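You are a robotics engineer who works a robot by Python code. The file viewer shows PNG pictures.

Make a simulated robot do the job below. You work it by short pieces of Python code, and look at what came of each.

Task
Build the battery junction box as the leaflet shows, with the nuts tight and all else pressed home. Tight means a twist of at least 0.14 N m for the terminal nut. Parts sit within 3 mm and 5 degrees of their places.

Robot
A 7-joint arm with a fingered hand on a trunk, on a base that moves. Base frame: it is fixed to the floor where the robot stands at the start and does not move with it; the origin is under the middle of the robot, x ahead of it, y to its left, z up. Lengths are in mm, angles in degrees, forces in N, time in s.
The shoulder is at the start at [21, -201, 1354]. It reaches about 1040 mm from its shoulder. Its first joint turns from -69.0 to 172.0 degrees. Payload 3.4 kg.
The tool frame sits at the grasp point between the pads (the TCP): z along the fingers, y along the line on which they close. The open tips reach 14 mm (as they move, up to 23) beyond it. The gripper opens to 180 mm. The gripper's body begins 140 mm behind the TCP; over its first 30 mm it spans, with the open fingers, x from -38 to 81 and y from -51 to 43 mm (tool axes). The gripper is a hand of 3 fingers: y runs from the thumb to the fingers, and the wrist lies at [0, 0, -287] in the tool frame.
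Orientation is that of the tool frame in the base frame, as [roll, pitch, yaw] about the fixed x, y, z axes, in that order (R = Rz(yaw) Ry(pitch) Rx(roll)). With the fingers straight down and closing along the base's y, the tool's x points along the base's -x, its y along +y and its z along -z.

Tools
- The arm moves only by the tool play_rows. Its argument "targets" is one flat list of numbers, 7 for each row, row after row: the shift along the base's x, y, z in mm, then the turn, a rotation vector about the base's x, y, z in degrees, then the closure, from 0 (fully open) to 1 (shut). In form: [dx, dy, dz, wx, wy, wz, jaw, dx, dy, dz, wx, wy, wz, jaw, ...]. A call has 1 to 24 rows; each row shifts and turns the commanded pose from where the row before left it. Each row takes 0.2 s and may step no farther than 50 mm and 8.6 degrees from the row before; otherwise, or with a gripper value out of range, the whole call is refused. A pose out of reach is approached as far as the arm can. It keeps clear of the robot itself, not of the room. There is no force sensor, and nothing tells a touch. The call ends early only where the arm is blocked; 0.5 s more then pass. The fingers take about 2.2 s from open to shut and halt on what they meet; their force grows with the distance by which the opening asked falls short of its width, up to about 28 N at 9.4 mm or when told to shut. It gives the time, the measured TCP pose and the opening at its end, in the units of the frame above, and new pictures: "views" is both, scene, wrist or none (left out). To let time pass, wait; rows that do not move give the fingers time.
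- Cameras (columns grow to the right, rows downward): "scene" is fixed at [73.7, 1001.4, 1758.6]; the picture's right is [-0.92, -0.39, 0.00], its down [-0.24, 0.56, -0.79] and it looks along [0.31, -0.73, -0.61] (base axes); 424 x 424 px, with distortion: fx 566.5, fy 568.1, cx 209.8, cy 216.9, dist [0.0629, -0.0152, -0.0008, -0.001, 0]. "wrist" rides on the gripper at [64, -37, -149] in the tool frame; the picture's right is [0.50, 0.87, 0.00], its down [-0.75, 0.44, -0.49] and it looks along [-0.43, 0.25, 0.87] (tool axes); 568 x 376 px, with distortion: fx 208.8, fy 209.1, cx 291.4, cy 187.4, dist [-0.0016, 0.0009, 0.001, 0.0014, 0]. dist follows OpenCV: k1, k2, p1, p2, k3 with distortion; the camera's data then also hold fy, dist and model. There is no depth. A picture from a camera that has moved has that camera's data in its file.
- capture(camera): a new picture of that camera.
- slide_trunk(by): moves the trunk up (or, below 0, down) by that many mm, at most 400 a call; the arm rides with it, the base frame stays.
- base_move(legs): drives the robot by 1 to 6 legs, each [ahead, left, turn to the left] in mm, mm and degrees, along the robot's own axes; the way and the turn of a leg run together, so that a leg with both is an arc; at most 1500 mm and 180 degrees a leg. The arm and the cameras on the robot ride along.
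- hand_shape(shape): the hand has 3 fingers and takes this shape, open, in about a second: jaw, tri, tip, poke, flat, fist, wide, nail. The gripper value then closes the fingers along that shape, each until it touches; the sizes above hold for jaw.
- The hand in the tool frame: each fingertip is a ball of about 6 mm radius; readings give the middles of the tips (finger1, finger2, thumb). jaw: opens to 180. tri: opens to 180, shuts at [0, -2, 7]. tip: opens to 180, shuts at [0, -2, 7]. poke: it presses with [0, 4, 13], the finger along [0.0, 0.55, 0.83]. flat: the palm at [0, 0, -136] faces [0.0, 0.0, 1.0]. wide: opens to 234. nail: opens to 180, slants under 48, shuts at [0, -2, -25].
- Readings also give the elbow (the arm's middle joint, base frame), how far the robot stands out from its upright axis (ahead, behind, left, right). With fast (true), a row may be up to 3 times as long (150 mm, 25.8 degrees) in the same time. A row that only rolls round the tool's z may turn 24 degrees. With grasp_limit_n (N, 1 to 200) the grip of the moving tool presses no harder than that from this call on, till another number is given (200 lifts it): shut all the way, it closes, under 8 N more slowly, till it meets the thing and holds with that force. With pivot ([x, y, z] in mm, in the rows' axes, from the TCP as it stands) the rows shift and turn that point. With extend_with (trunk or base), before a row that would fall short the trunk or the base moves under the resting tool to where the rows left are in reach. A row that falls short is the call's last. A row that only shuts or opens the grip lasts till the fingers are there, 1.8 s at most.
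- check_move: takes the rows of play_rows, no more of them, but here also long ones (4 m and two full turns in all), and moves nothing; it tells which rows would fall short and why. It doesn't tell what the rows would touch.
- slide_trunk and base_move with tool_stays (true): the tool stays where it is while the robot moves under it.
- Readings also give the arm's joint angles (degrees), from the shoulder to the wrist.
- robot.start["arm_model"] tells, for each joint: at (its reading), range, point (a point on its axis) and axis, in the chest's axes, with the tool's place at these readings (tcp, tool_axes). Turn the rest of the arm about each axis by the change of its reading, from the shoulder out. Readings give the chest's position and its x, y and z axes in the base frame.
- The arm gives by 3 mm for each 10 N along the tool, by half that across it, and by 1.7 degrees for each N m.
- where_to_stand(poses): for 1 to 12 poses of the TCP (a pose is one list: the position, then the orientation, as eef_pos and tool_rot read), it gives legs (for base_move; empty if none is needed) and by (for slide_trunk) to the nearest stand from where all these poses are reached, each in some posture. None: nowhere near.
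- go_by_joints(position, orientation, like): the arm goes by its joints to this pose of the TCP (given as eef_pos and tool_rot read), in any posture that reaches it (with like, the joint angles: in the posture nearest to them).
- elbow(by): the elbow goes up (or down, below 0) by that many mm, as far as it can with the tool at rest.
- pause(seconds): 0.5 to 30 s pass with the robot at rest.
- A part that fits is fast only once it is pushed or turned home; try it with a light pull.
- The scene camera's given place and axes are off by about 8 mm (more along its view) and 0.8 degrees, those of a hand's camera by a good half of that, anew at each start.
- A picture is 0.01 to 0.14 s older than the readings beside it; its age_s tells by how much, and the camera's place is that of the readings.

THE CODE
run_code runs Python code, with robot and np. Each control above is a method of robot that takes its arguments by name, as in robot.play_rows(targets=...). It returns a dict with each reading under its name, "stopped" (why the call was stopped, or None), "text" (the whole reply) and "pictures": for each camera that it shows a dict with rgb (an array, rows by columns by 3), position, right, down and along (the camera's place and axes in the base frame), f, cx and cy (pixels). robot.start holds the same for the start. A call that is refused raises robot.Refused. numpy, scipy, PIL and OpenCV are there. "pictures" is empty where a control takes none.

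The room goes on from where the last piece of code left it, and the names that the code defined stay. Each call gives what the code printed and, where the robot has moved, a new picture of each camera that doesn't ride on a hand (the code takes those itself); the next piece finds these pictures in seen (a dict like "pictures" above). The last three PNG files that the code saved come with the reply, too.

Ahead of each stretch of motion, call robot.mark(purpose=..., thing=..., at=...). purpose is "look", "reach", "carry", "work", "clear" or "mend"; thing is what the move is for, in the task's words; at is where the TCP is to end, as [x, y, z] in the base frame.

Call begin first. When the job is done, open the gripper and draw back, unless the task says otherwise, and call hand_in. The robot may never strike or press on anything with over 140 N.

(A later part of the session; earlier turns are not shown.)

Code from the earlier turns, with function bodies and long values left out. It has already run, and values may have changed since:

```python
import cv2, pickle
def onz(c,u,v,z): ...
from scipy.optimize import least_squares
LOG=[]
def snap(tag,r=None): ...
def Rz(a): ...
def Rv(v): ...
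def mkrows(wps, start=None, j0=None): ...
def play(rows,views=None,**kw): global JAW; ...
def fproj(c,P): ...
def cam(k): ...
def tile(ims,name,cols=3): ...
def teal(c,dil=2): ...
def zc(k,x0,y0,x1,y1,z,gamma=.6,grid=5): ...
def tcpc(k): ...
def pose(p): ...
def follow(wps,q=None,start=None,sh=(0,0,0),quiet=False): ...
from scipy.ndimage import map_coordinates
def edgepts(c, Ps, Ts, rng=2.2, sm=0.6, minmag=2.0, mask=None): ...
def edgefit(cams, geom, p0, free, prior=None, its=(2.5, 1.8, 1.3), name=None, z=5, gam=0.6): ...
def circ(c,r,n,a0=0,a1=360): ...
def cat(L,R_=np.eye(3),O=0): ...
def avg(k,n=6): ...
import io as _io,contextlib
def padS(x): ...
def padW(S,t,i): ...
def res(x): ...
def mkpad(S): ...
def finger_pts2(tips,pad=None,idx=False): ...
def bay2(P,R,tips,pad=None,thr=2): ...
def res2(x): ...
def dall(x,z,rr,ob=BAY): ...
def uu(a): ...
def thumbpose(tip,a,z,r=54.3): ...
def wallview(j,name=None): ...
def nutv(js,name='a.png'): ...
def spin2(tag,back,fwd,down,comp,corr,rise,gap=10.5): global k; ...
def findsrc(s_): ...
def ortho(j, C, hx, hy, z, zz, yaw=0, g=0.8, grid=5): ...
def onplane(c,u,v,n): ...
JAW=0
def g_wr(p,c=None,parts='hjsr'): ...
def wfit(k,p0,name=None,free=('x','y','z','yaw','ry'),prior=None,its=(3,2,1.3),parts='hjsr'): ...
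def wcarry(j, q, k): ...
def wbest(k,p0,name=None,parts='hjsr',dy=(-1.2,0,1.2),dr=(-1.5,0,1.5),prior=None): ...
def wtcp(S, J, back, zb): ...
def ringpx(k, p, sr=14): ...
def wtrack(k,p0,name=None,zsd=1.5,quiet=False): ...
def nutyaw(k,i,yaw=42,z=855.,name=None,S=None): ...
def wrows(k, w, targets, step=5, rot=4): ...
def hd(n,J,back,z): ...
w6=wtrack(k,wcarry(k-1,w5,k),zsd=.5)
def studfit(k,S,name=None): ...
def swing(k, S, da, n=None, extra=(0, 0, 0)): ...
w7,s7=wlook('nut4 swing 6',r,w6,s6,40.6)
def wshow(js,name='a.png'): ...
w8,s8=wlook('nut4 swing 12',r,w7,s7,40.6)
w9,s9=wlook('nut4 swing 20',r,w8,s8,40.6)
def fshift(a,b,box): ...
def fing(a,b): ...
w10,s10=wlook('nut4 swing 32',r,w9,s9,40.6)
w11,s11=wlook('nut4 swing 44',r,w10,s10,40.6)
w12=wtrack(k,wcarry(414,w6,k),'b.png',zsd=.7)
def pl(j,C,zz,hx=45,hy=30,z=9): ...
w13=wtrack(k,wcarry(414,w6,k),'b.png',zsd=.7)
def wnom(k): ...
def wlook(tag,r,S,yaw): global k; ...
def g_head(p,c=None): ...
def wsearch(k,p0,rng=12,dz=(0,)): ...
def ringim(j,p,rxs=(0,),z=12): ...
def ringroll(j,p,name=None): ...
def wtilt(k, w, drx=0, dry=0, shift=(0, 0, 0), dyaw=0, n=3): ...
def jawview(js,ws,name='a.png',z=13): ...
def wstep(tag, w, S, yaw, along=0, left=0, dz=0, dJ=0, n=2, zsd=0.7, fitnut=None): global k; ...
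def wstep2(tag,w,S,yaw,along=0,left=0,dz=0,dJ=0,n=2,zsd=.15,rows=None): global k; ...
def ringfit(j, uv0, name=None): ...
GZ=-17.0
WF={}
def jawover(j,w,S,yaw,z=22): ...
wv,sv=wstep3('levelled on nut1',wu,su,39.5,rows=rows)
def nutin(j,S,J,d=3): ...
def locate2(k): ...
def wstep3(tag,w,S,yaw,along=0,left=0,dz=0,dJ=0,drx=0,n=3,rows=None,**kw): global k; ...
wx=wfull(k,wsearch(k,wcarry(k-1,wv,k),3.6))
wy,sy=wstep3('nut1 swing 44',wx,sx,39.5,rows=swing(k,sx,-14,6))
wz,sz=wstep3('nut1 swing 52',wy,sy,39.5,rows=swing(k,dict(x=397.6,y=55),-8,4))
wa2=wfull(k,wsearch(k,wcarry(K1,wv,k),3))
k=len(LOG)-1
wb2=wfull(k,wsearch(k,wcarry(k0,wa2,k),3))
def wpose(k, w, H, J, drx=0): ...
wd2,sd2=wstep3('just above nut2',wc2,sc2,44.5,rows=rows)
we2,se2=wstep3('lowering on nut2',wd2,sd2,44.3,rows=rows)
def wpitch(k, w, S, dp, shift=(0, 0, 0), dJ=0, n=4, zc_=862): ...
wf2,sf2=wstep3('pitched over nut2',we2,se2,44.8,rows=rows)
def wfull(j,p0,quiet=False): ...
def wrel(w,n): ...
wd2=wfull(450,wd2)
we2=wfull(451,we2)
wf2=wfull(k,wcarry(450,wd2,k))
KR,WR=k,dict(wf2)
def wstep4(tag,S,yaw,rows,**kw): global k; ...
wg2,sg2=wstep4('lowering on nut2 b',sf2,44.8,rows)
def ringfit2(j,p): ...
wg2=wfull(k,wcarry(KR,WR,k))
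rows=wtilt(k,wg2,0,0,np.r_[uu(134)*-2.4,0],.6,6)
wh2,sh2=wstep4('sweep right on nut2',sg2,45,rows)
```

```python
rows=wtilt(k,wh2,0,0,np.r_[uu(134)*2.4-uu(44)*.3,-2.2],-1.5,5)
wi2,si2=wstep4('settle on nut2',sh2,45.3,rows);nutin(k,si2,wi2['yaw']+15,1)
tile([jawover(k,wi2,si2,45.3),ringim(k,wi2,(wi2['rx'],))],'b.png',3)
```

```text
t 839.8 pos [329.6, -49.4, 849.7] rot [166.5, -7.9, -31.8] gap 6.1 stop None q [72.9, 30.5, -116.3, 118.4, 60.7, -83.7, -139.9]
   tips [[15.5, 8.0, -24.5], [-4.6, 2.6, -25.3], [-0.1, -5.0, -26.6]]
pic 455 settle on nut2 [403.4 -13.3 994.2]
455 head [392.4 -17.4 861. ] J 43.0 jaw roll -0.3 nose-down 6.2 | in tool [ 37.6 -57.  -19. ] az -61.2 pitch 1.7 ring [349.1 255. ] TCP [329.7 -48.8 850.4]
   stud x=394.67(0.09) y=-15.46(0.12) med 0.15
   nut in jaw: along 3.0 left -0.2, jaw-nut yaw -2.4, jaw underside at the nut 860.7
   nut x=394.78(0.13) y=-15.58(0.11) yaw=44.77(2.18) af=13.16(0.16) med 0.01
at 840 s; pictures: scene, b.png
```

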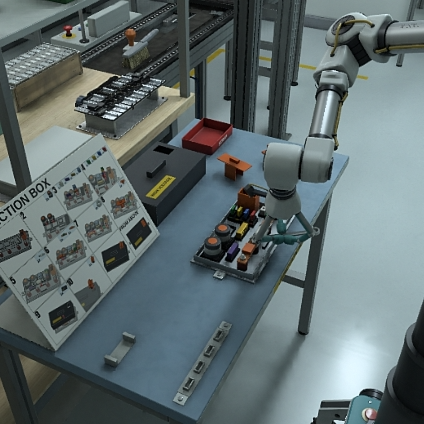

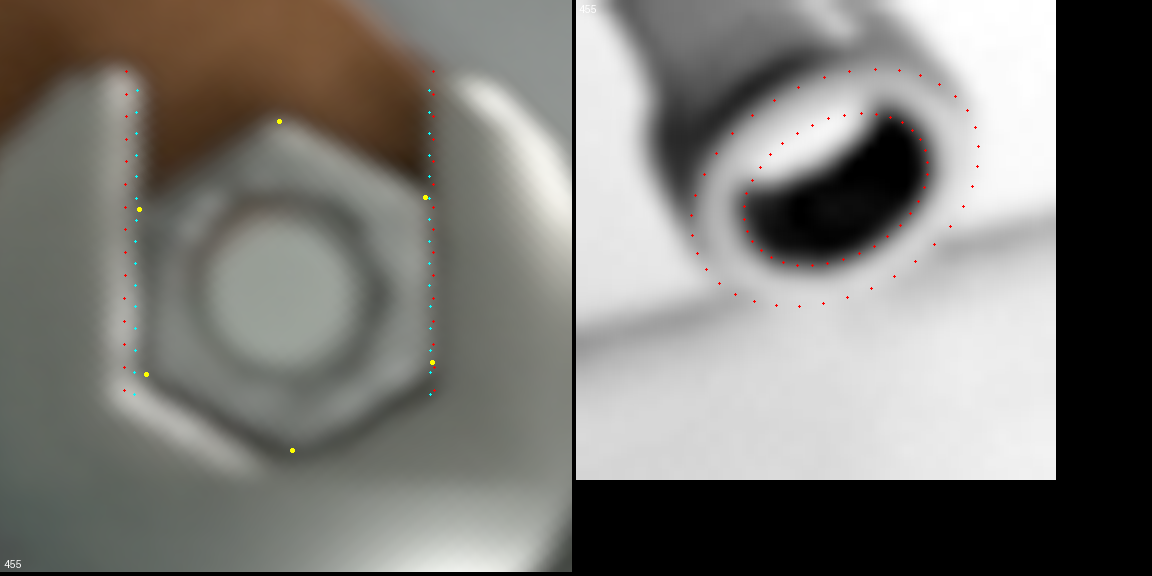

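```python
off=tcpc(k)[0]-np.r_[si2['x'],si2['y'],0];rows=[]
for da,dz in [(-2.5,0)]*5+[(1.6,-.4),(1.6,-.4)]:
    o2=Rz(da)@off;rows.append([*(o2-off+[0,0,dz]),0,0,da,JAW]);off=o2
wj2,sj2=wstep4('nut2 first turn',si2,45.3,rows);nutin(k,sj2,wj2['yaw']+15,0)
tile([jawover(k,wj2,sj2,wj2['yaw']+15),ringim(k,wj2,(wj2['rx'],))],'b.png',3);zc(k,185,35,285,135,8,.7,0).save('a.png')
```

```text
t 841.9 pos [323.0, -38.8, 849.2] rot [166.4, -8.1, -41.2] gap 6.1 stop None q [71.5, 29.1, -113.8, 116.5, 63.8, -85.1, -132.0]
   tips [[15.5, 8.0, -24.5], [-4.6, 2.6, -25.3], [-0.1, -5.0, -26.6]]
pic 456 nut2 first turn [403.7 -13.5 992.9]
456 head [391.3 -17.4 858.7] J 33.2 jaw roll 0.2 nose-down 6.8 | in tool [ 37.9 -56.5 -18.4] az -61.1 pitch 1.2 ring [348.8 255.4] TCP [324.5 -37.5 848.8]
   stud x=394.82(0.08) y=-15.15(0.07) med 0.10
   nut in jaw: along 3.9 left -0.0, jaw-nut yaw -12.1, jaw underside at the nut 858.2
   nut x=394.90(0.07) y=-15.46(0.10) yaw=35.23(1.70) af=13.23(0.11) med 0.10
at 842 s; pictures: scene, b.png, a.png
```

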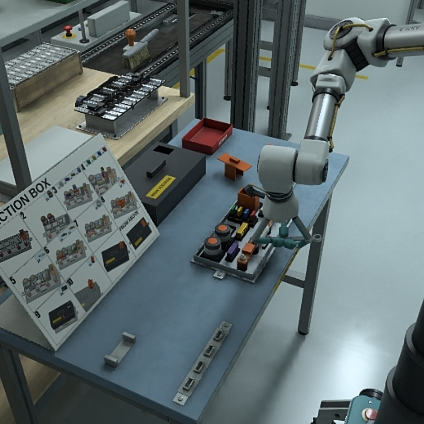

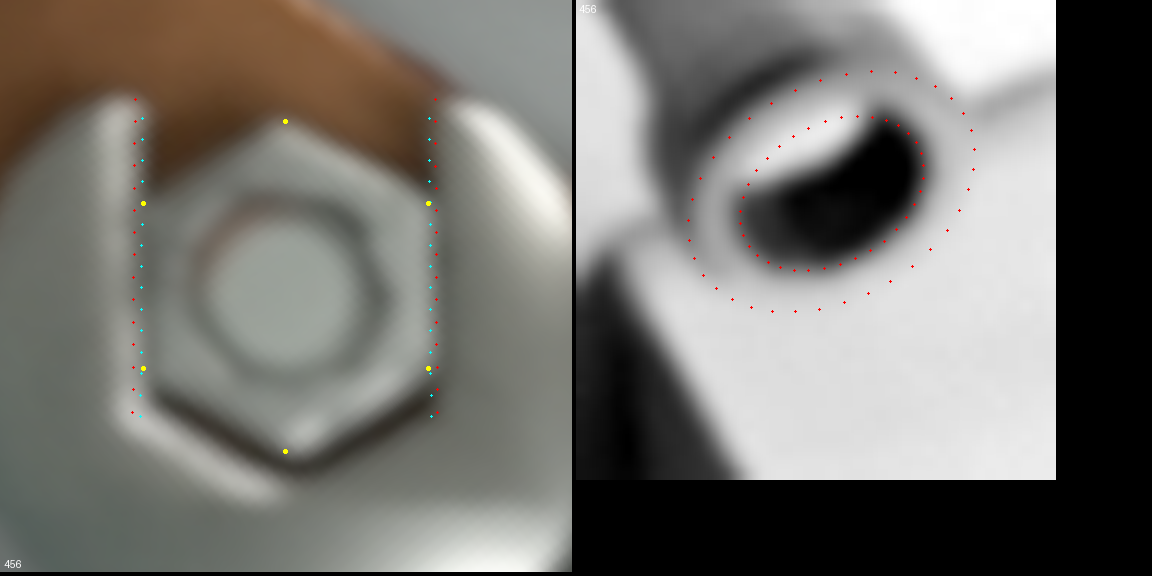

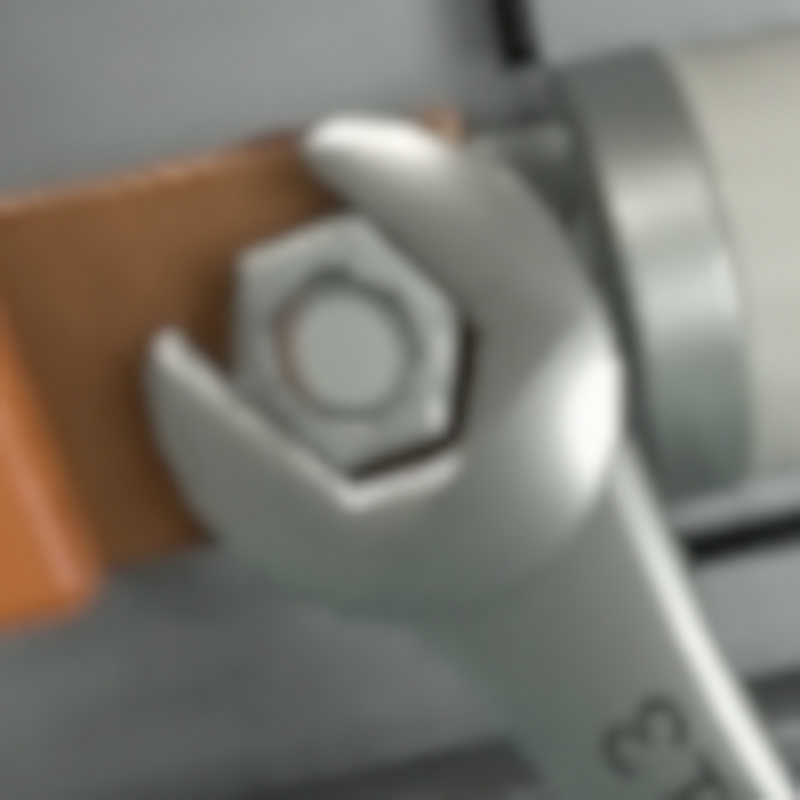

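```python
K2=k;wk2,sk2=wstep4('nut2 swing',sj2,0,swing(k,sj2,-40,14));nutin(k,sk2,wk2['yaw']+15,3.5);fing(K2,k);wshow((k-1,k))
```

```text
t 845.3 pos [325.4, 12.0, 847.8] rot [166.2, -7.8, -81.1] gap 6.1 stop None q [67.6, 25.7, -104.2, 107.8, 74.5, -85.2, -101.1]
   tips [[15.3, 9.1, -24.4], [-4.6, 2.6, -25.3], [-0.1, -5.0, -26.6]]
pic 457 nut2 swing [402.1 -22.4 993.9]
457 head [391.2 -15.2 857.9] J -5.9 jaw roll 5.7 nose-down 6.0 | in tool [ 36.9 -58.1 -18.5] az -62.1 pitch 1.2 ring [351.3 254.6] TCP [325.5  11.  848.9]
   stud x=394.56(0.09) y=-15.87(0.09) med 0.11
   nut in jaw: along 3.1 left 0.0, jaw-nut yaw -5.6, jaw underside at the nut 857.5
   nut x=394.64(0.07) y=-15.89(0.11) yaw=-1.69(1.75) af=12.96(0.10) med 0.05
   finger1 [-0.1 -0.2] thumb [0.  0.1] finger2 [ 1.9 -0.6]
at 845 s; pictures: scene, a.png
```

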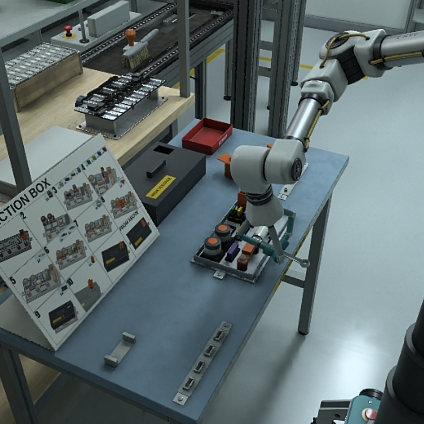

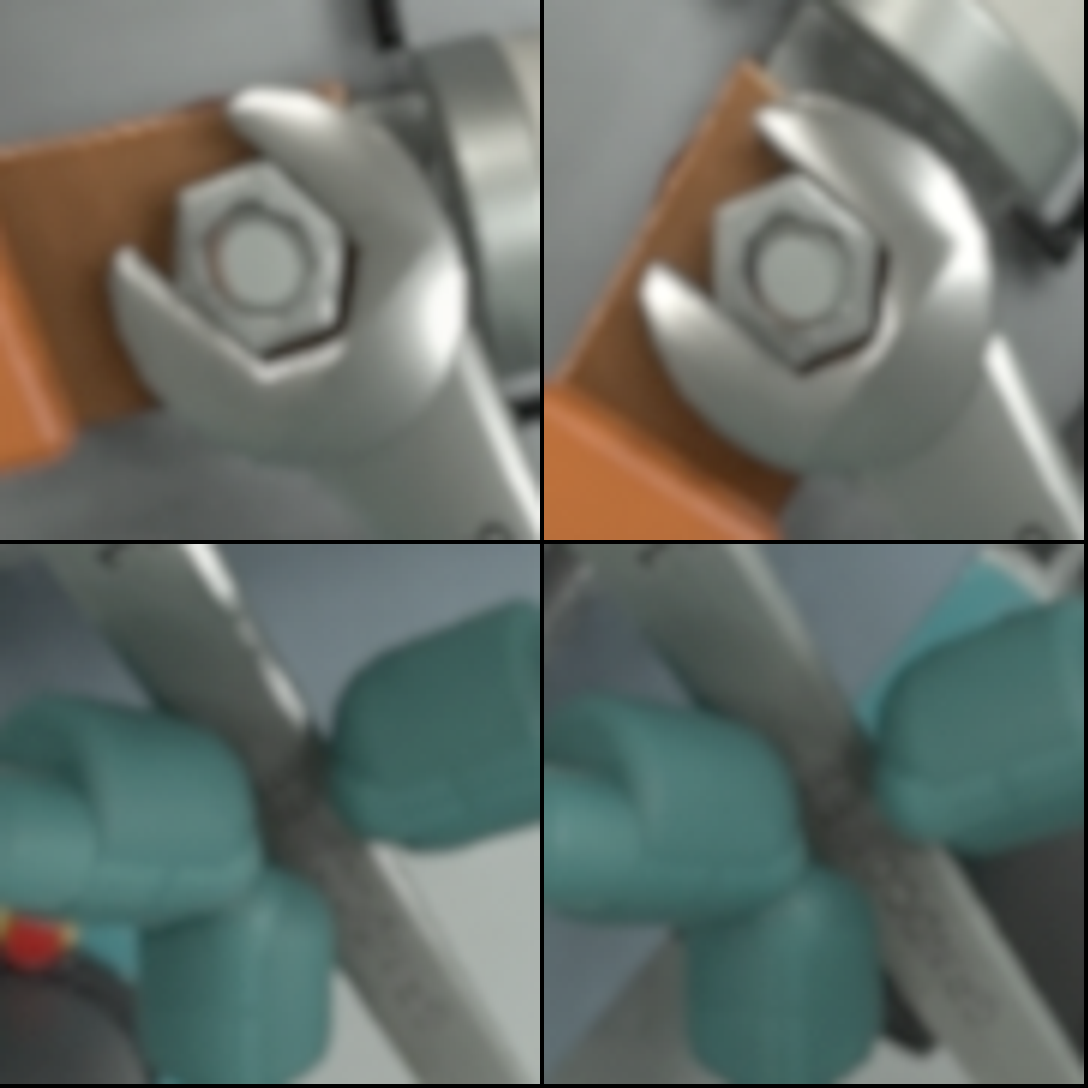

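```python
def gripoff(j,w):
    P_,R_=tcpc(j);Rp,O=pose(w);g=R_.T@(O+Rp@[-68,0,3]-P_);ax=R_.T@Rp[:,0];return round(float(g[:2]@uu(30)),2),round(float(g[:2]@uu(-60)),2),round(float(np.degrees(np.arctan2(ax[1],ax[0]))),1)
with contextlib.redirect_stdout(_io.StringIO()):
    for j,w in ((414,w6),(415,w7),(416,w8),(417,w9),(418,w10),(419,w11),(420,w12),(421,w13),(443,wv),(444,wx),(445,wy),(446,wz),(447,wa2),(448,wb2)): WF[j]=wfull(j,w)
for j in (414,415,416,417,418,419,420,421,443,444,445,446,447,448,452,454,455,456,457): print(j,LOG[j]['tag'],gripoff(j,WF[j]),LOG[j]['tips'][0])
def f1(j): return zc(j,298,150,338,195,9,.6,5)
tile([f1(j) for j in (443,444,445,446,447,452,456,457)],'a.png',4)
```

```text
414 jaw on nut4 (6.54, -0.39, -60.3) [ 15.9   8.8 -25.2]
415 nut4 swing 6 (6.14, -0.11, -61.3) [ 15.9   8.8 -25.2]
416 nut4 swing 12 (6.53, -0.31, -60.9) [ 15.9   8.8 -25.2]
417 nut4 swing 20 (6.74, -0.21, -61.6) [ 15.9   8.8 -25.2]
418 nut4 swing 32 (6.98, 0.23, -62.3) [ 15.9   8.8 -25.2]
419 nut4 swing 44 (7.16, 0.29, -63.7) [ 16.6   8.8 -25.2]
420 nut4 eased (7.07, 0.46, -61.0) [ 16.5   9.7 -25.3]
421 off nut4 (6.51, 0.33, -60.9) [ 16.5   9.7 -25.3]
443 levelled on nut1 (6.07, 0.52, -61.4) [ 15.7   8.5 -25.2]
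444 nut1 swing 30 (6.59, 0.21, -62.0) [ 15.7   8.5 -25.2]
445 nut1 swing 44 (6.77, 0.5, -63.9) [ 16.6   8.6 -25.2]
446 nut1 swing 52 (7.33, 0.85, -64.3) [ 16.6   8.6 -25.2]
447 nut1 eased (6.58, 0.61, -61.2) [ 15.5   8.  -24.5]
448 off nut1 (6.1, 0.13, -61.3) [ 15.5   8.  -24.5]
452 pitched over nut2 (6.47, 0.42, -61.5) [ 15.5   8.  -24.5]
454 sweep right on nut2 (6.49, 0.29, -62.9) [ 15.5   8.  -24.5]
455 settle on nut2 (6.13, 0.16, -61.2) [ 15.5   8.  -24.5]
456 nut2 first turn (6.47, -0.15, -61.1) [ 15.5   8.  -24.5]
457 nut2 swing (6.34, 0.8, -62.1) [ 15.3   9.1 -24.4]
at 845 s; pictures: a.png
```

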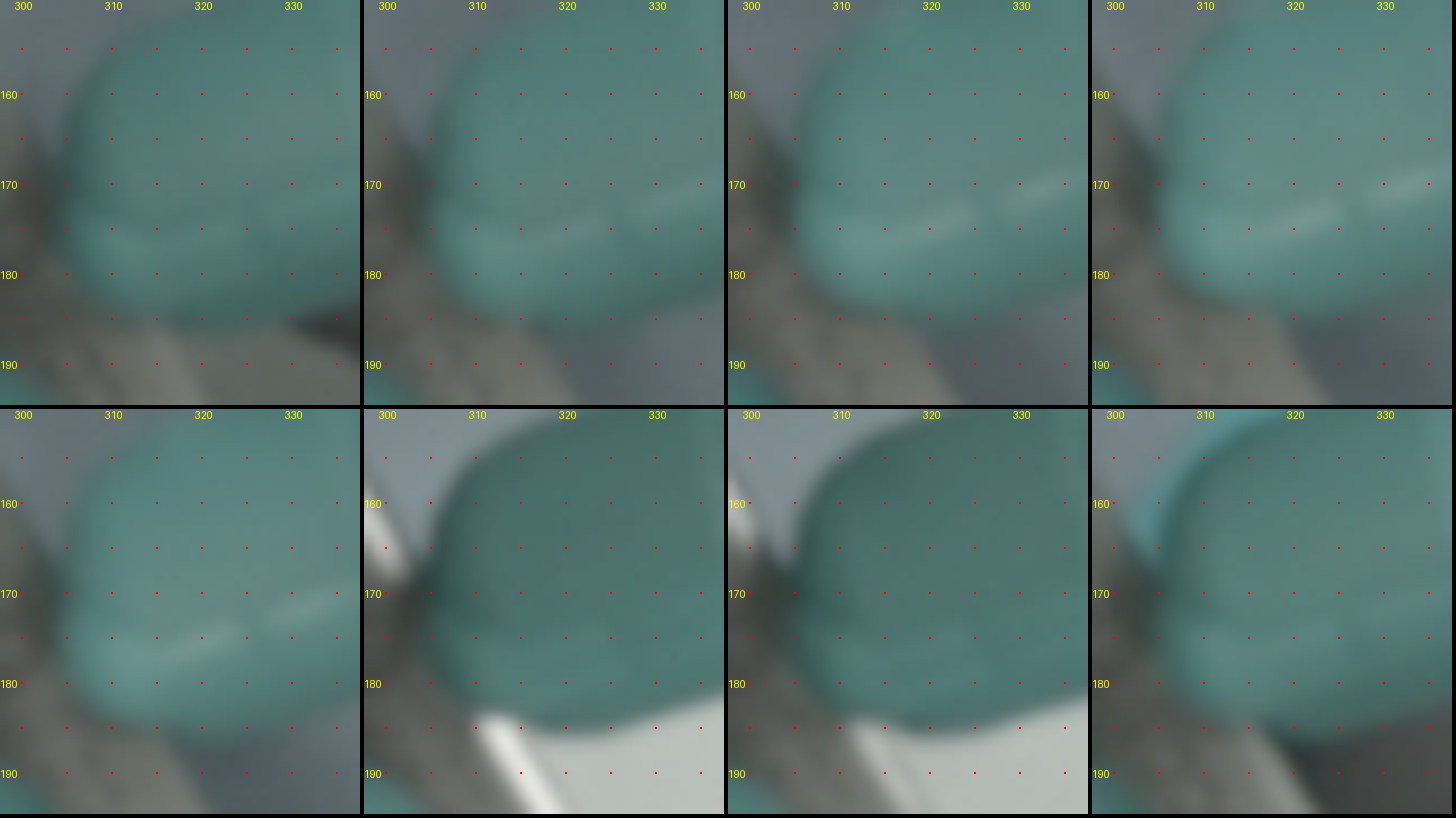

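```python
wl2,sl2=wstep4('nut2 swing b',sk2,0,swing(k,sk2,-16,6));nutin(k,sl2,wl2['yaw']+15,3.5);fing(K2,k);print(gripoff(k,wl2));wshow((k-1,k));tile([f1(j) for j in (456,457,k,446)],'b.png',4)
```

```text
t 846.9 pos [333.9, 28.2, 848.6] rot [166.0, -7.8, -97.1] gap 6.1 stop None q [66.0, 25.2, -100.5, 104.3, 77.1, -84.1, -89.6]
   tips [[16.9, 8.9, -24.1], [-4.6, 2.6, -25.3], [-0.1, -5.0, -26.6]]
pic 458 nut2 swing b [400.2 -25.1 993.3]
458 head [391.9 -14.2 860.1] J -20.4 jaw roll 14.7 nose-down 2.6 | in tool [ 35.8 -58.5 -20.6] az -63.7 pitch 2.8 ring [355.1 250.5] TCP [334.9  27.8 849.6]
   stud x=394.57(0.08) y=-16.03(0.10) med 0.12
   nut in jaw: along 3.1 left -0.6, jaw-nut yaw -20.1, jaw underside at the nut 859.8
   nut x=394.07(0.07) y=-15.82(0.10) yaw=-16.75(1.83) af=14.29(0.10) med 0.07
   finger1 [ 0.8 -0.4] thumb [1.4 0.6] finger2 [ 2.  -0.5]
(7.48, 0.7, -63.7)
at 847 s; pictures: scene, a.png, b.png
```

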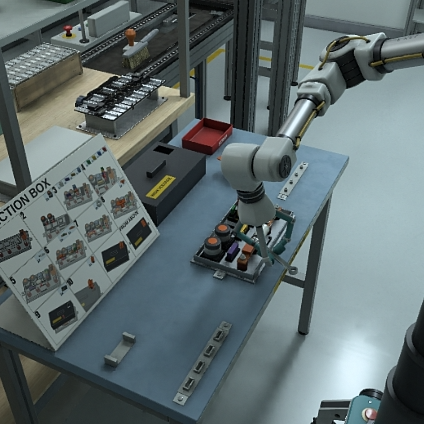

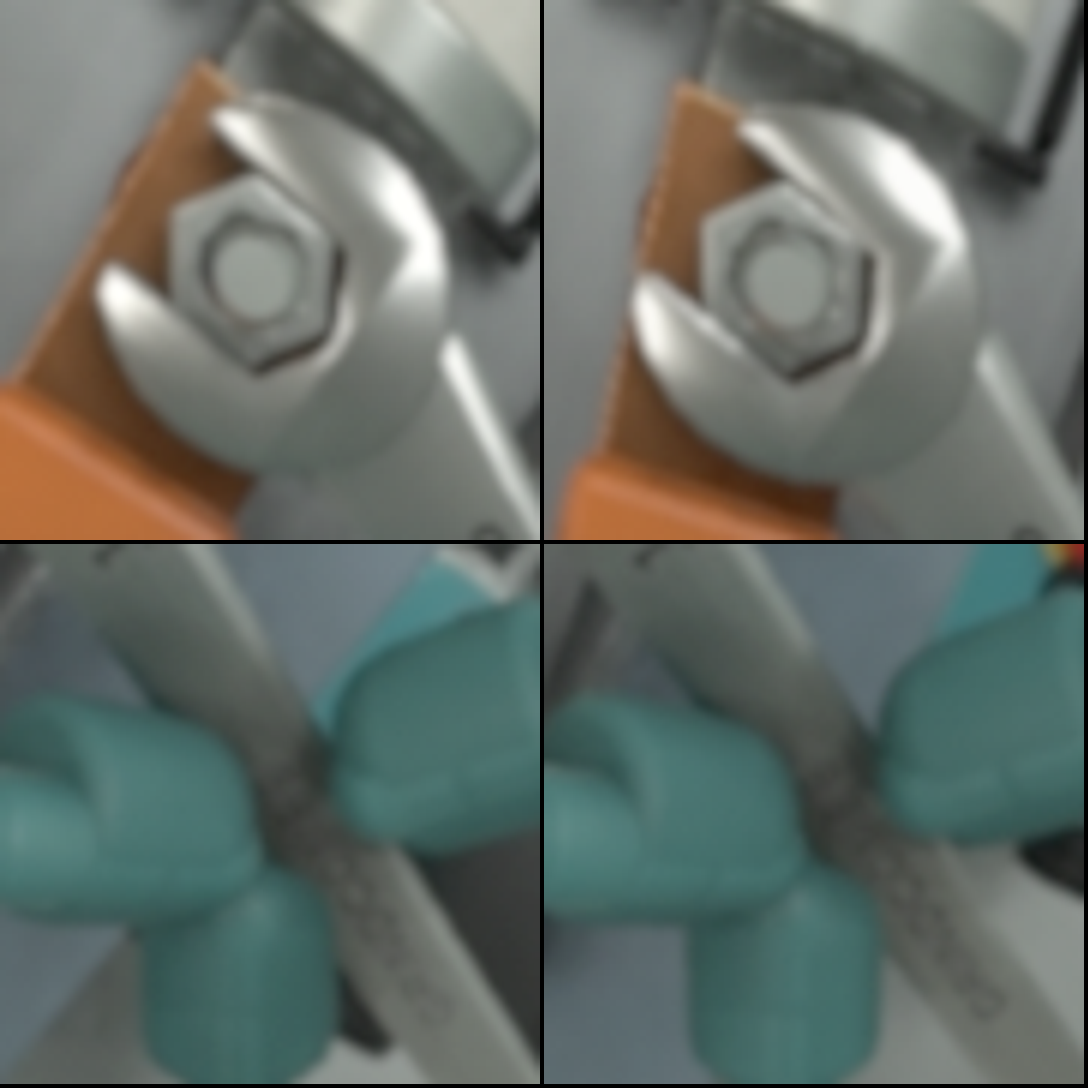

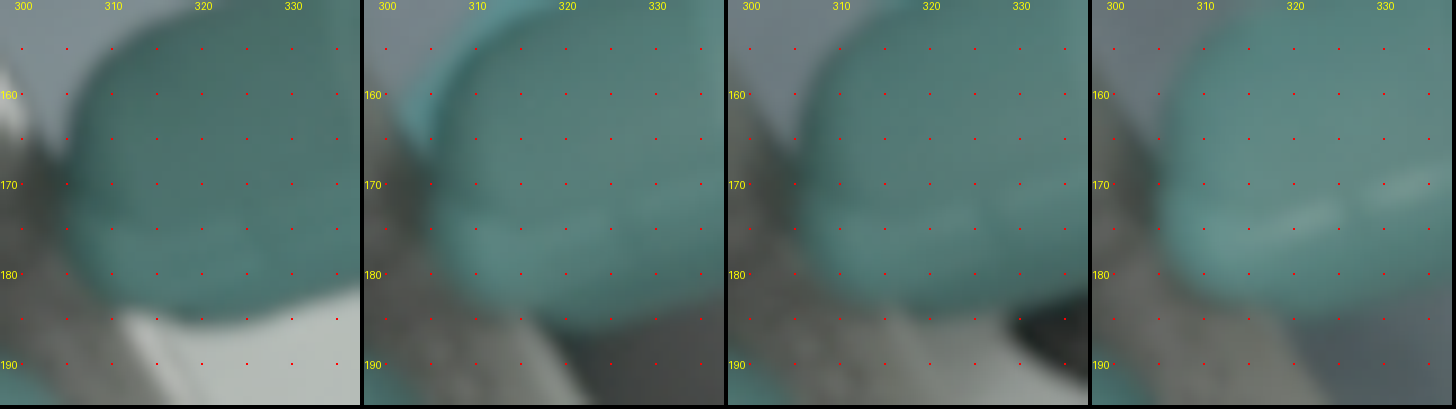

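```python
wm2,sm2=wstep4('nut2 swing c',sl2,0,swing(k,sl2,-4.5,2));nq=nutin(k,sm2,wm2['yaw']+15,3.5);fing(K2,k);print(gripoff(k,wm2));wshow((k-1,k));tile([f1(j) for j in (456,458,k,446)],'b.png',4)
```

```text
t 847.7 pos [338.1, 33.2, 849.4] rot [166.1, -7.8, -101.3] gap 6.1 stop None q [65.6, 25.0, -99.6, 103.3, 77.6, -83.8, -86.4]
   tips [[16.9, 8.9, -24.1], [-4.6, 2.6, -25.3], [-0.1, -5.0, -26.6]]
pic 459 nut2 swing c [400.6 -24.9 994.4]
459 head [391.6 -14.3 860. ] J -23.9 jaw roll 7.4 nose-down 5.0 | in tool [ 36.5 -58.  -19.9] az -64.0 pitch 2.4 ring [355.7 250. ] TCP [338.5  32.2 849.9]
   stud x=394.68(0.07) y=-16.00(0.10) med 0.07
   nut in jaw: along 3.4 left -0.1, jaw-nut yaw -23.6, jaw underside at the nut 859.7
   nut x=394.16(0.07) y=-15.71(0.09) yaw=-20.77(1.66) af=14.30(0.09) med 0.05
   finger1 [ 1.  -1.2] thumb [-0.3  0.3] finger2 [ 2.1 -0.5]
(8.36, 0.64, -64.0)
at 848 s; pictures: scene, a.png, b.png
```

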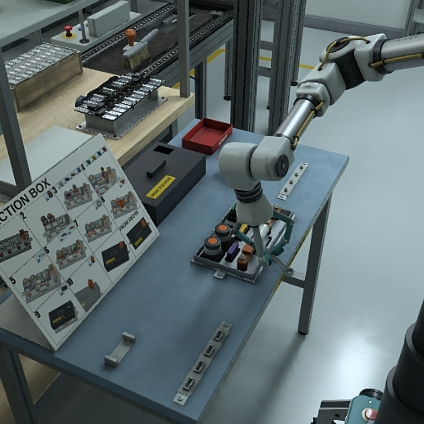

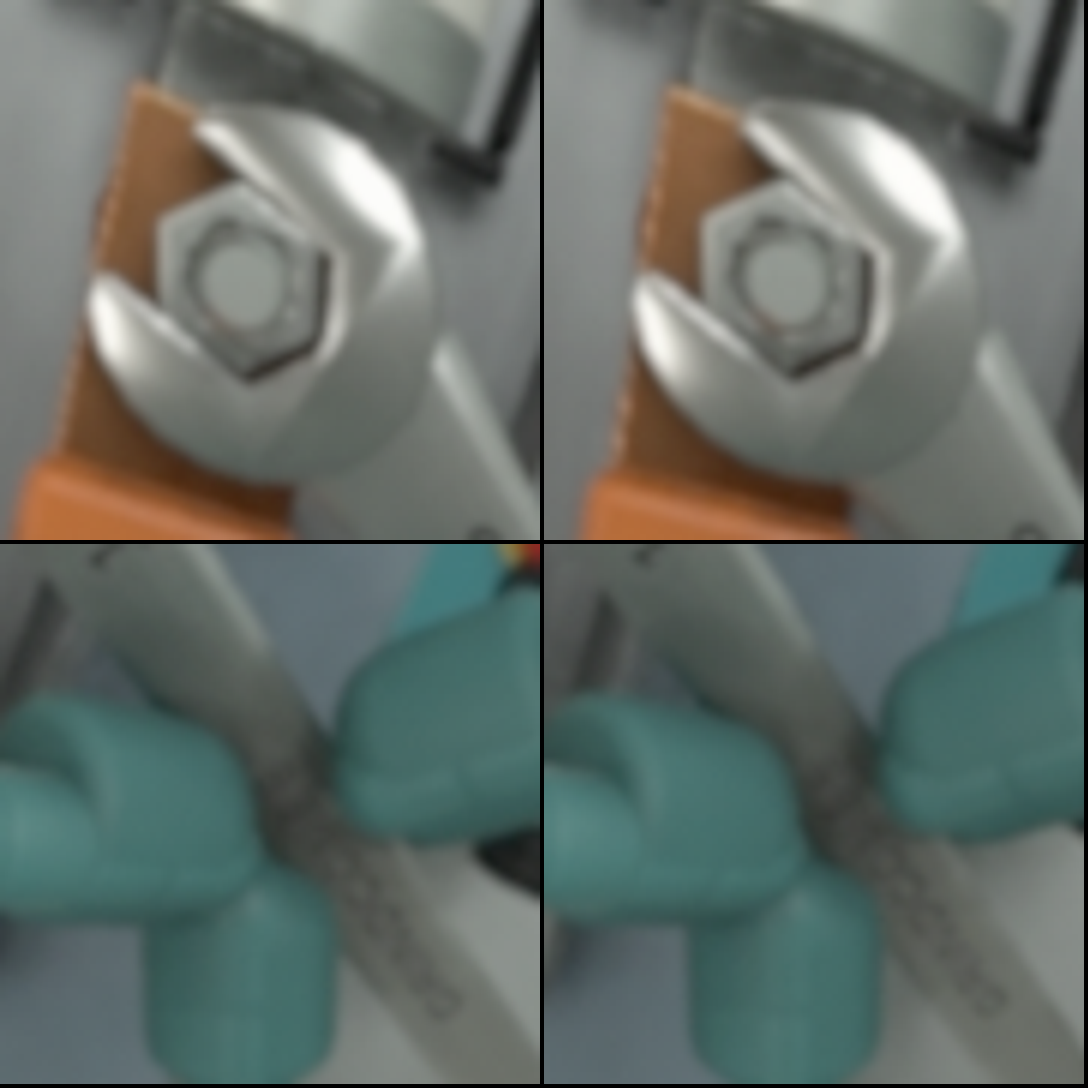

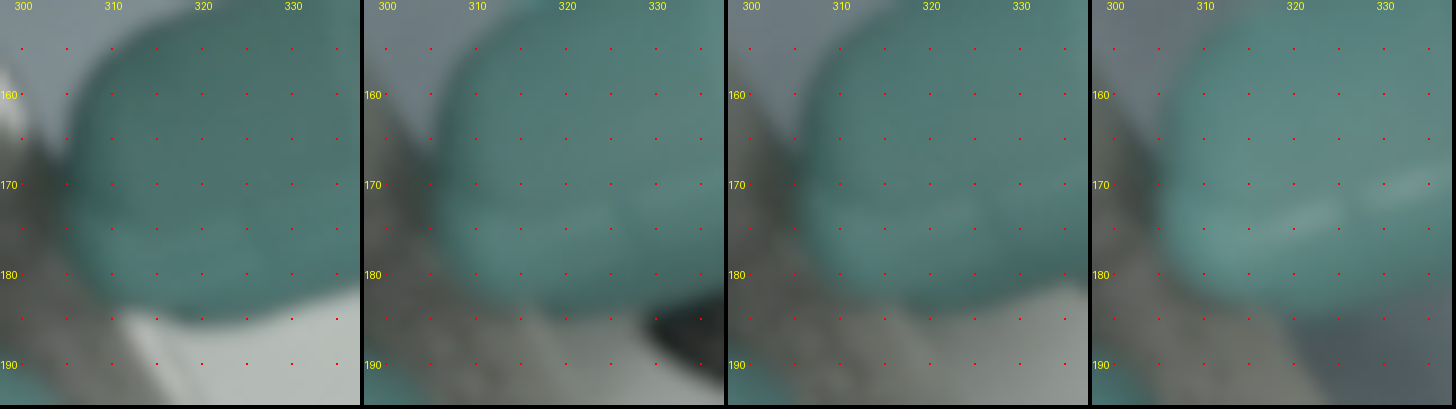

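```python
robot.mark(purpose='clear',thing='terminal nut',at=[323,30,867])
wn2,sn2=wstep4('nut2 eased',sm2,-20.8,swing(k,sm2,6.6,3));nq=nutin(k,sn2,wn2['yaw']+15,0);print(gripoff(k,wn2));wshow((k-1,k))
```

```text
t 848.9 pos [334.0, 28.3, 849.2] rot [166.2, -8.0, -95.2] gap 5.5 stop None q [66.0, 25.2, -100.8, 104.7, 76.6, -84.5, -90.8]
   tips [[16.2, 8.6, -24.3], [-4.6, 2.6, -25.3], [-0.1, -5.0, -26.6]]
pic 460 nut2 eased [400.4 -23.5 994.2]
460 head [392.1 -14.4 859.4] J -21.0 jaw roll 21.3 nose-down 1.6 | in tool [ 36.9 -58.2 -19.3] az -62.0 pitch 1.5 ring [352.7 252.7] TCP [334.5  26.8 849.7]
   stud x=394.62(0.09) y=-16.04(0.09) med 0.11
   nut in jaw: along 2.9 left -0.0, jaw-nut yaw 0.1, jaw underside at the nut 859.2
   nut x=394.13(0.06) y=-15.75(0.09) yaw=-19.20(1.71) af=14.26(0.10) med 0.06
(6.89, 0.92, -62.0)
at 849 s; pictures: scene, a.png
```

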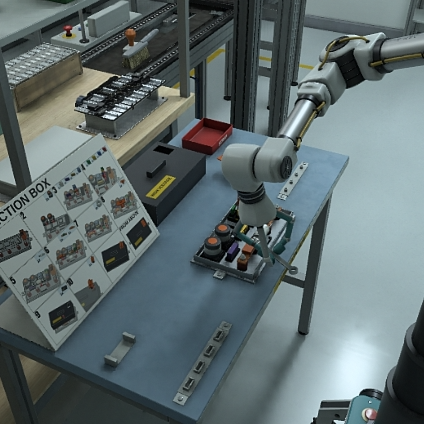

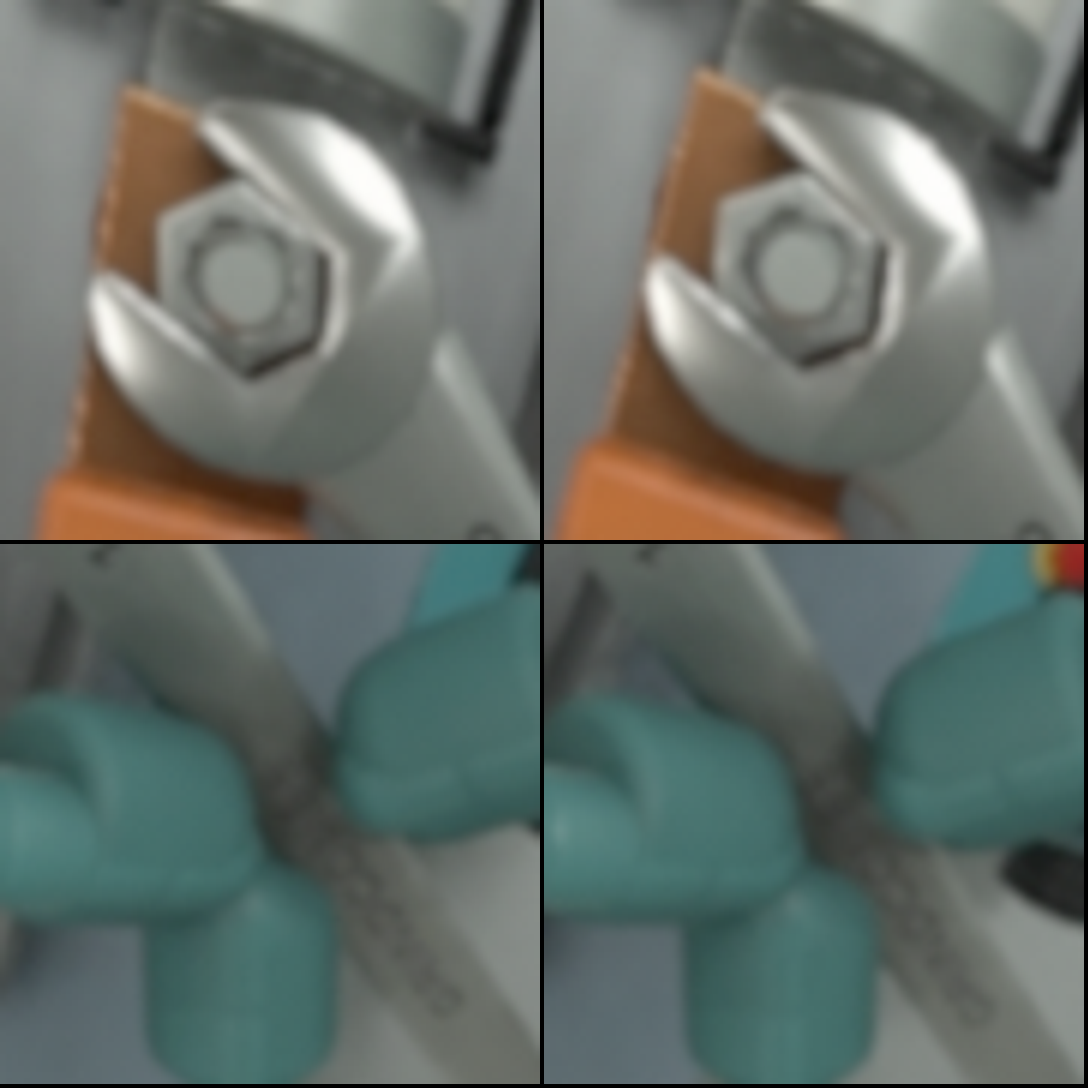

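```python
d=-uu(-20.5)
rows=[[d[0]*b,d[1]*b,dz,0,0,0,JAW] for b,dz in ((1.5,.8),(1.5,1.5),(1.5,2.5),(1,5),(0,7))]
r=play(rows,'wrist');snap('off nut2',r);k=len(LOG)-1;avg(k,4);locate2(k)
wo2=wfull(k,wsearch(k,wcarry(KR,WR,k),3.6));n2=nutyaw(k,1,-20,name='c.png');print(gripoff(k,wo2))
tile([ringim(KR,WR,(WR['rx'],)),ringim(k,wo2,(WR['rx'],))],'b.png',2);zc(k,175,20,375,290,4,.7,0).save('a.png')
```

```text
t 850.4 pos [330.1, 29.7, 866.9] rot [166.2, -7.9, -95.2] gap 5.5 stop None q [67.1, 25.7, -99.9, 107.2, 77.6, -85.9, -89.4]
   tips [[16.2, 8.6, -24.3], [-4.6, 2.6, -25.3], [-0.1, -5.0, -26.6]]
pic 461 off nut2 [ 396.8  -20.5 1010.6]
461 head [386.3 -12.2 874.2] J -22.7 jaw roll 24.1 nose-down 3.0 | in tool [ 37.7 -58.2 -16.7] az -61.4 pitch -0.7 ring [353.1 255.7] TCP [329.4  30.1 866.9]
461 x=394.21(0.12) y=-15.25(0.09) yaw=-21.03(2.05) af=13.30(0.18) med 0.12
(6.97, 1.3, -61.4)
at 850 s; pictures: scene, c.png, b.png, a.png
```

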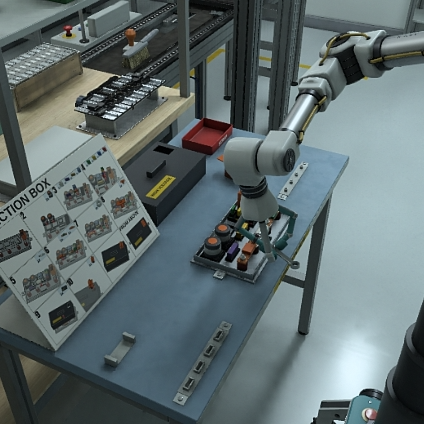

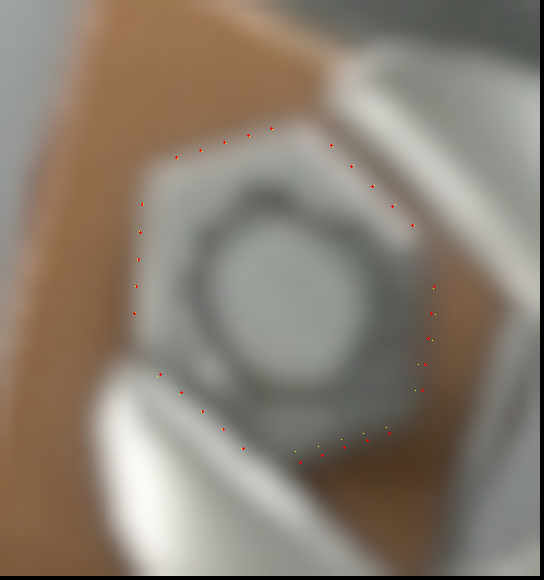

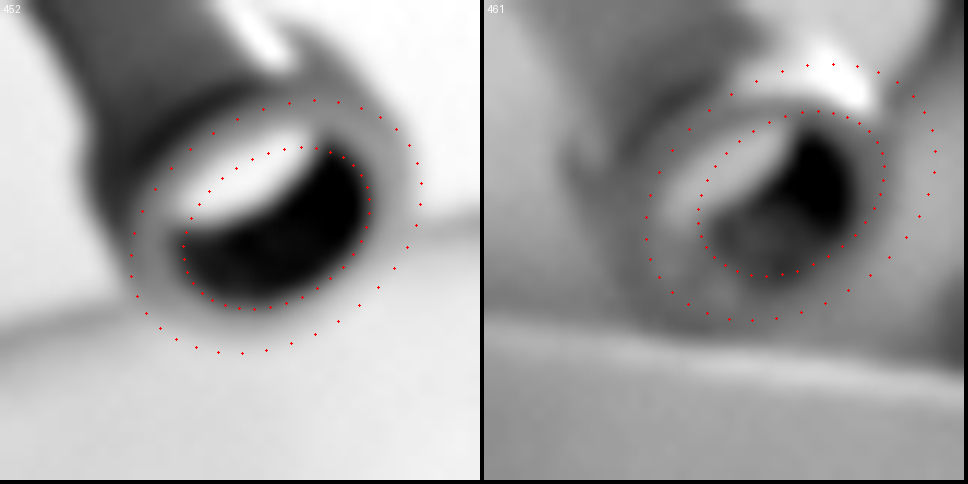

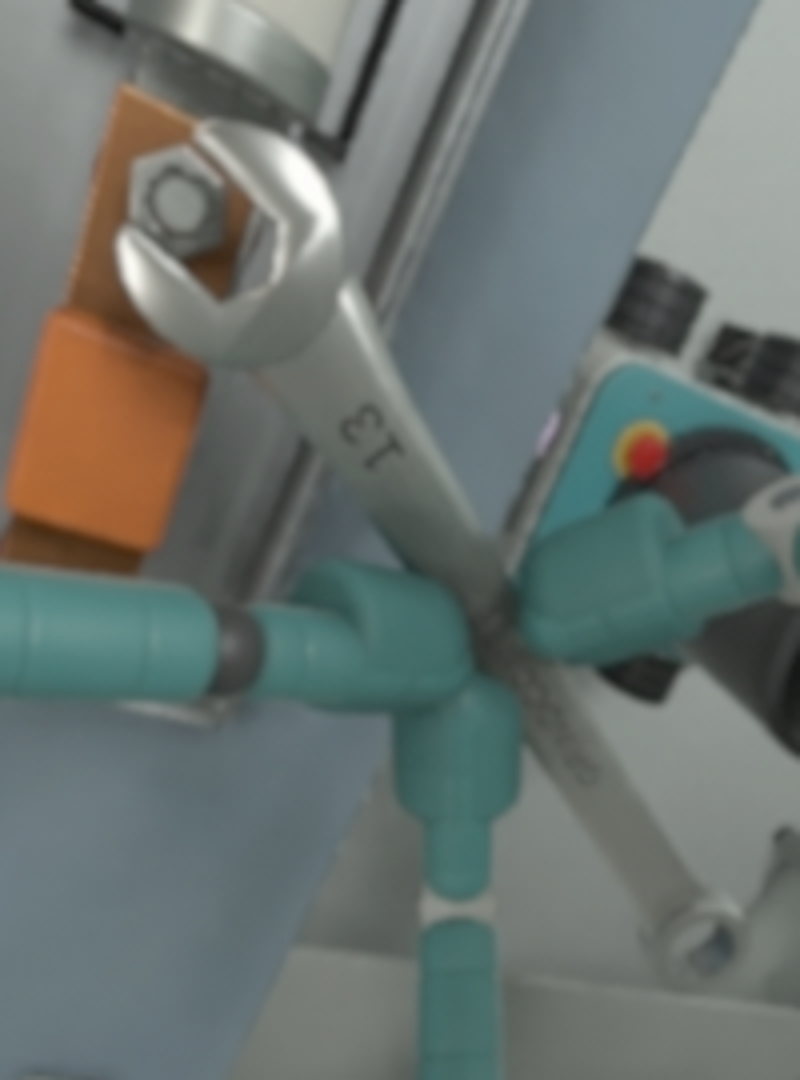

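```python
WW=wcarry(KR,WR,k);S3d=dict(x=390.2,y=-99.5);J0=WW['yaw']+15;J3=45.3;H0=np.array([WW['x'],WW['y'],WW['z']]);H1=hd(S3d,J3,3.4,873.5);N=9;wps=[]
for i in range(1,N+1):
    t=i/N;H=H0+(H1-H0)*t+[-4*np.sin(np.pi*t),0,3*min(1,t*5,(1-t)*5)];P,R=wpose(k,WW,H,J0+(J3-J0)*t,-.8*t);wps.append((P,R,None,30))
follow([('n3',P,R)])
robot.mark(purpose='carry',thing='wrench',at=P.tolist())
wp2,sp2=wstep4('over nut3',S3d,46,mkrows(wps));nutin(k,sp2,45,1)
zc(k,165,15,295,145,7,.7,0).save('a.png');tile([ringim(k,wp2,(wp2['rx'],))],'b.png',2)
```

```text
n3           [  75.   44. -118.  125.   56.  -83. -149.] err 0.0
t 852.7 pos [325.3, -137.0, 866.6] rot [165.9, -8.6, -28.7] gap 5.5 stop None q [74.6, 43.1, -118.3, 124.9, 56.1, -83.5, -147.9]
   tips [[16.2, 8.6, -24.3], [-4.6, 2.6, -25.3], [-0.1, -5.0, -26.6]]
pic 462 over nut3 [ 397.3  -93.2 1009.7]
462 head [ 387.3 -102.7  871.6] J 45.3 jaw roll 1.1 nose-down 8.9 | in tool [ 37.7 -56.8 -16. ] az -61.4 pitch -0.8 ring [350.6 258. ] TCP [ 326.5 -136.5  864.3]
   stud x=390.55(0.09) y=-99.77(0.08) med 0.06
   nut in jaw: along 5.9 left -0.4, jaw-nut yaw -0.6, jaw underside at the nut 870.8
   nut x=390.79(0.11) y=-100.18(0.17) yaw=47.51(2.63) af=12.96(0.14) med 0.09
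at 853 s; pictures: scene, a.png, b.png
```

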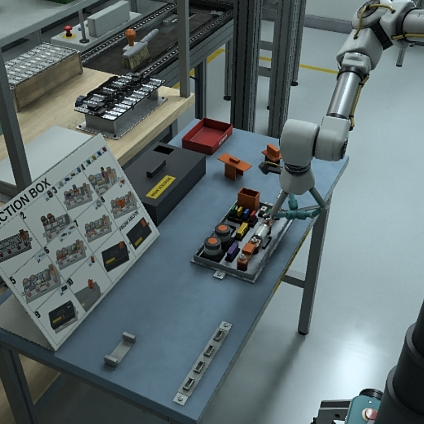

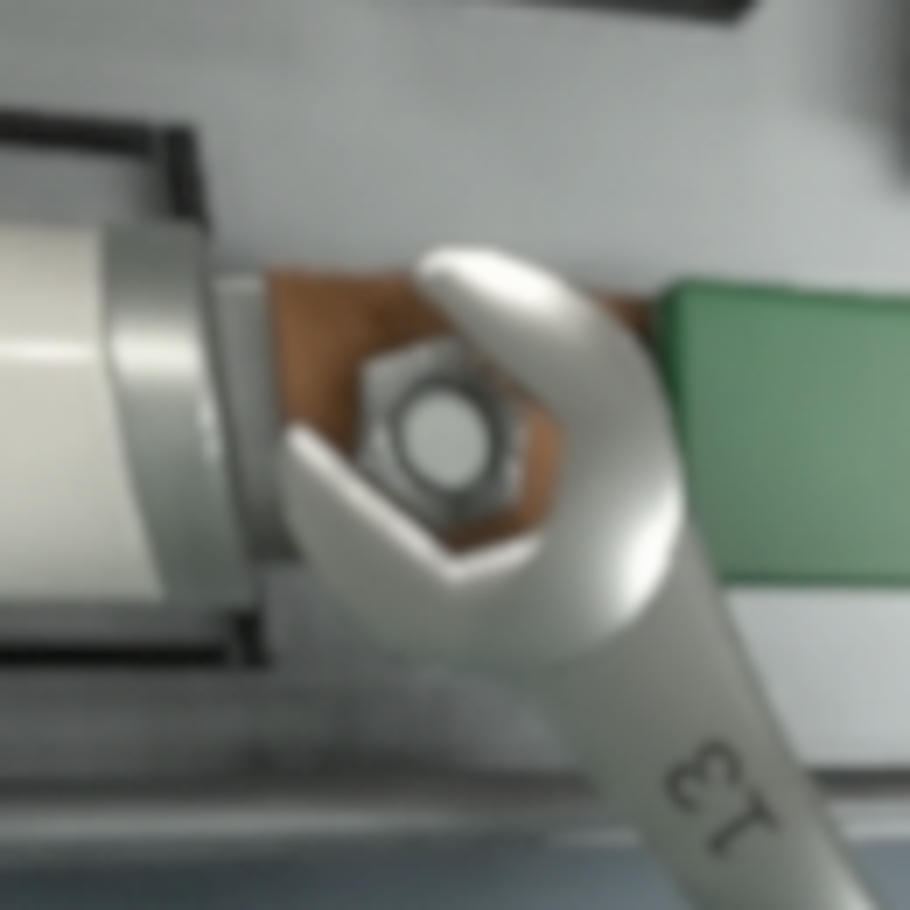

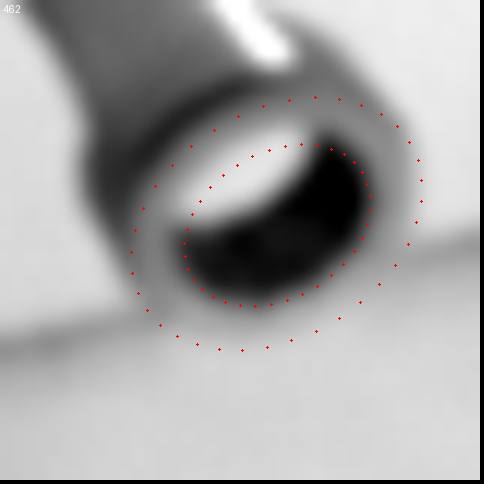

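```python
KR,WR=k,dict(wp2);robot.mark(purpose='work',thing='terminal nut',at=(tcpc(k)[0]+[1,1,-14]).tolist())
rows=wtilt(k,wp2,0,0,np.r_[uu(45.5)*1.2+uu(135.5)*-.2,-3.2],.3,2)+[[0,0,-2.3,0,0,0,JAW]]*2
wq2,sq2=wstep4('just above nut3',sp2,46.5,rows);nutin(k,sq2,wq2['yaw']+15,1)
tile([jawover(k,wq2,sq2,46.5),ringim(k,wq2,(wq2['rx'],))],'b.png',3);ortho(k,(sq2['x'],sq2['y']),26,26,14,865,yaw=-2.7,g=.7).save('a.png')
```

```text
t 854.0 pos [328.3, -134.3, 859.4] rot [165.9, -8.5, -28.9] gap 5.5 stop None q [74.0, 42.4, -118.4, 123.6, 55.7, -82.9, -148.1]
   tips [[16.2, 8.6, -24.3], [-4.6, 2.6, -25.3], [-0.1, -5.0, -26.6]]
pic 463 just above nut3 [ 399.5  -93.1 1002.4]
463 head [ 389.6 -101.2  863.7] J 45.2 jaw roll 1.8 nose-down 8.6 | in tool [ 37.8 -56.6 -16.1] az -61.4 pitch -0.8 ring [350.6 258. ] TCP [ 328.6 -134.6  856.3]
   stud x=390.68(0.10) y=-99.87(0.11) med 0.15
   nut in jaw: along 2.1 left 0.1, jaw-nut yaw -1.1, jaw underside at the nut 863.4
   nut x=391.22(0.08) y=-100.05(0.13) yaw=47.90(2.35) af=12.28(0.12) med 0.05
at 854 s; pictures: scene, b.png, a.png
```

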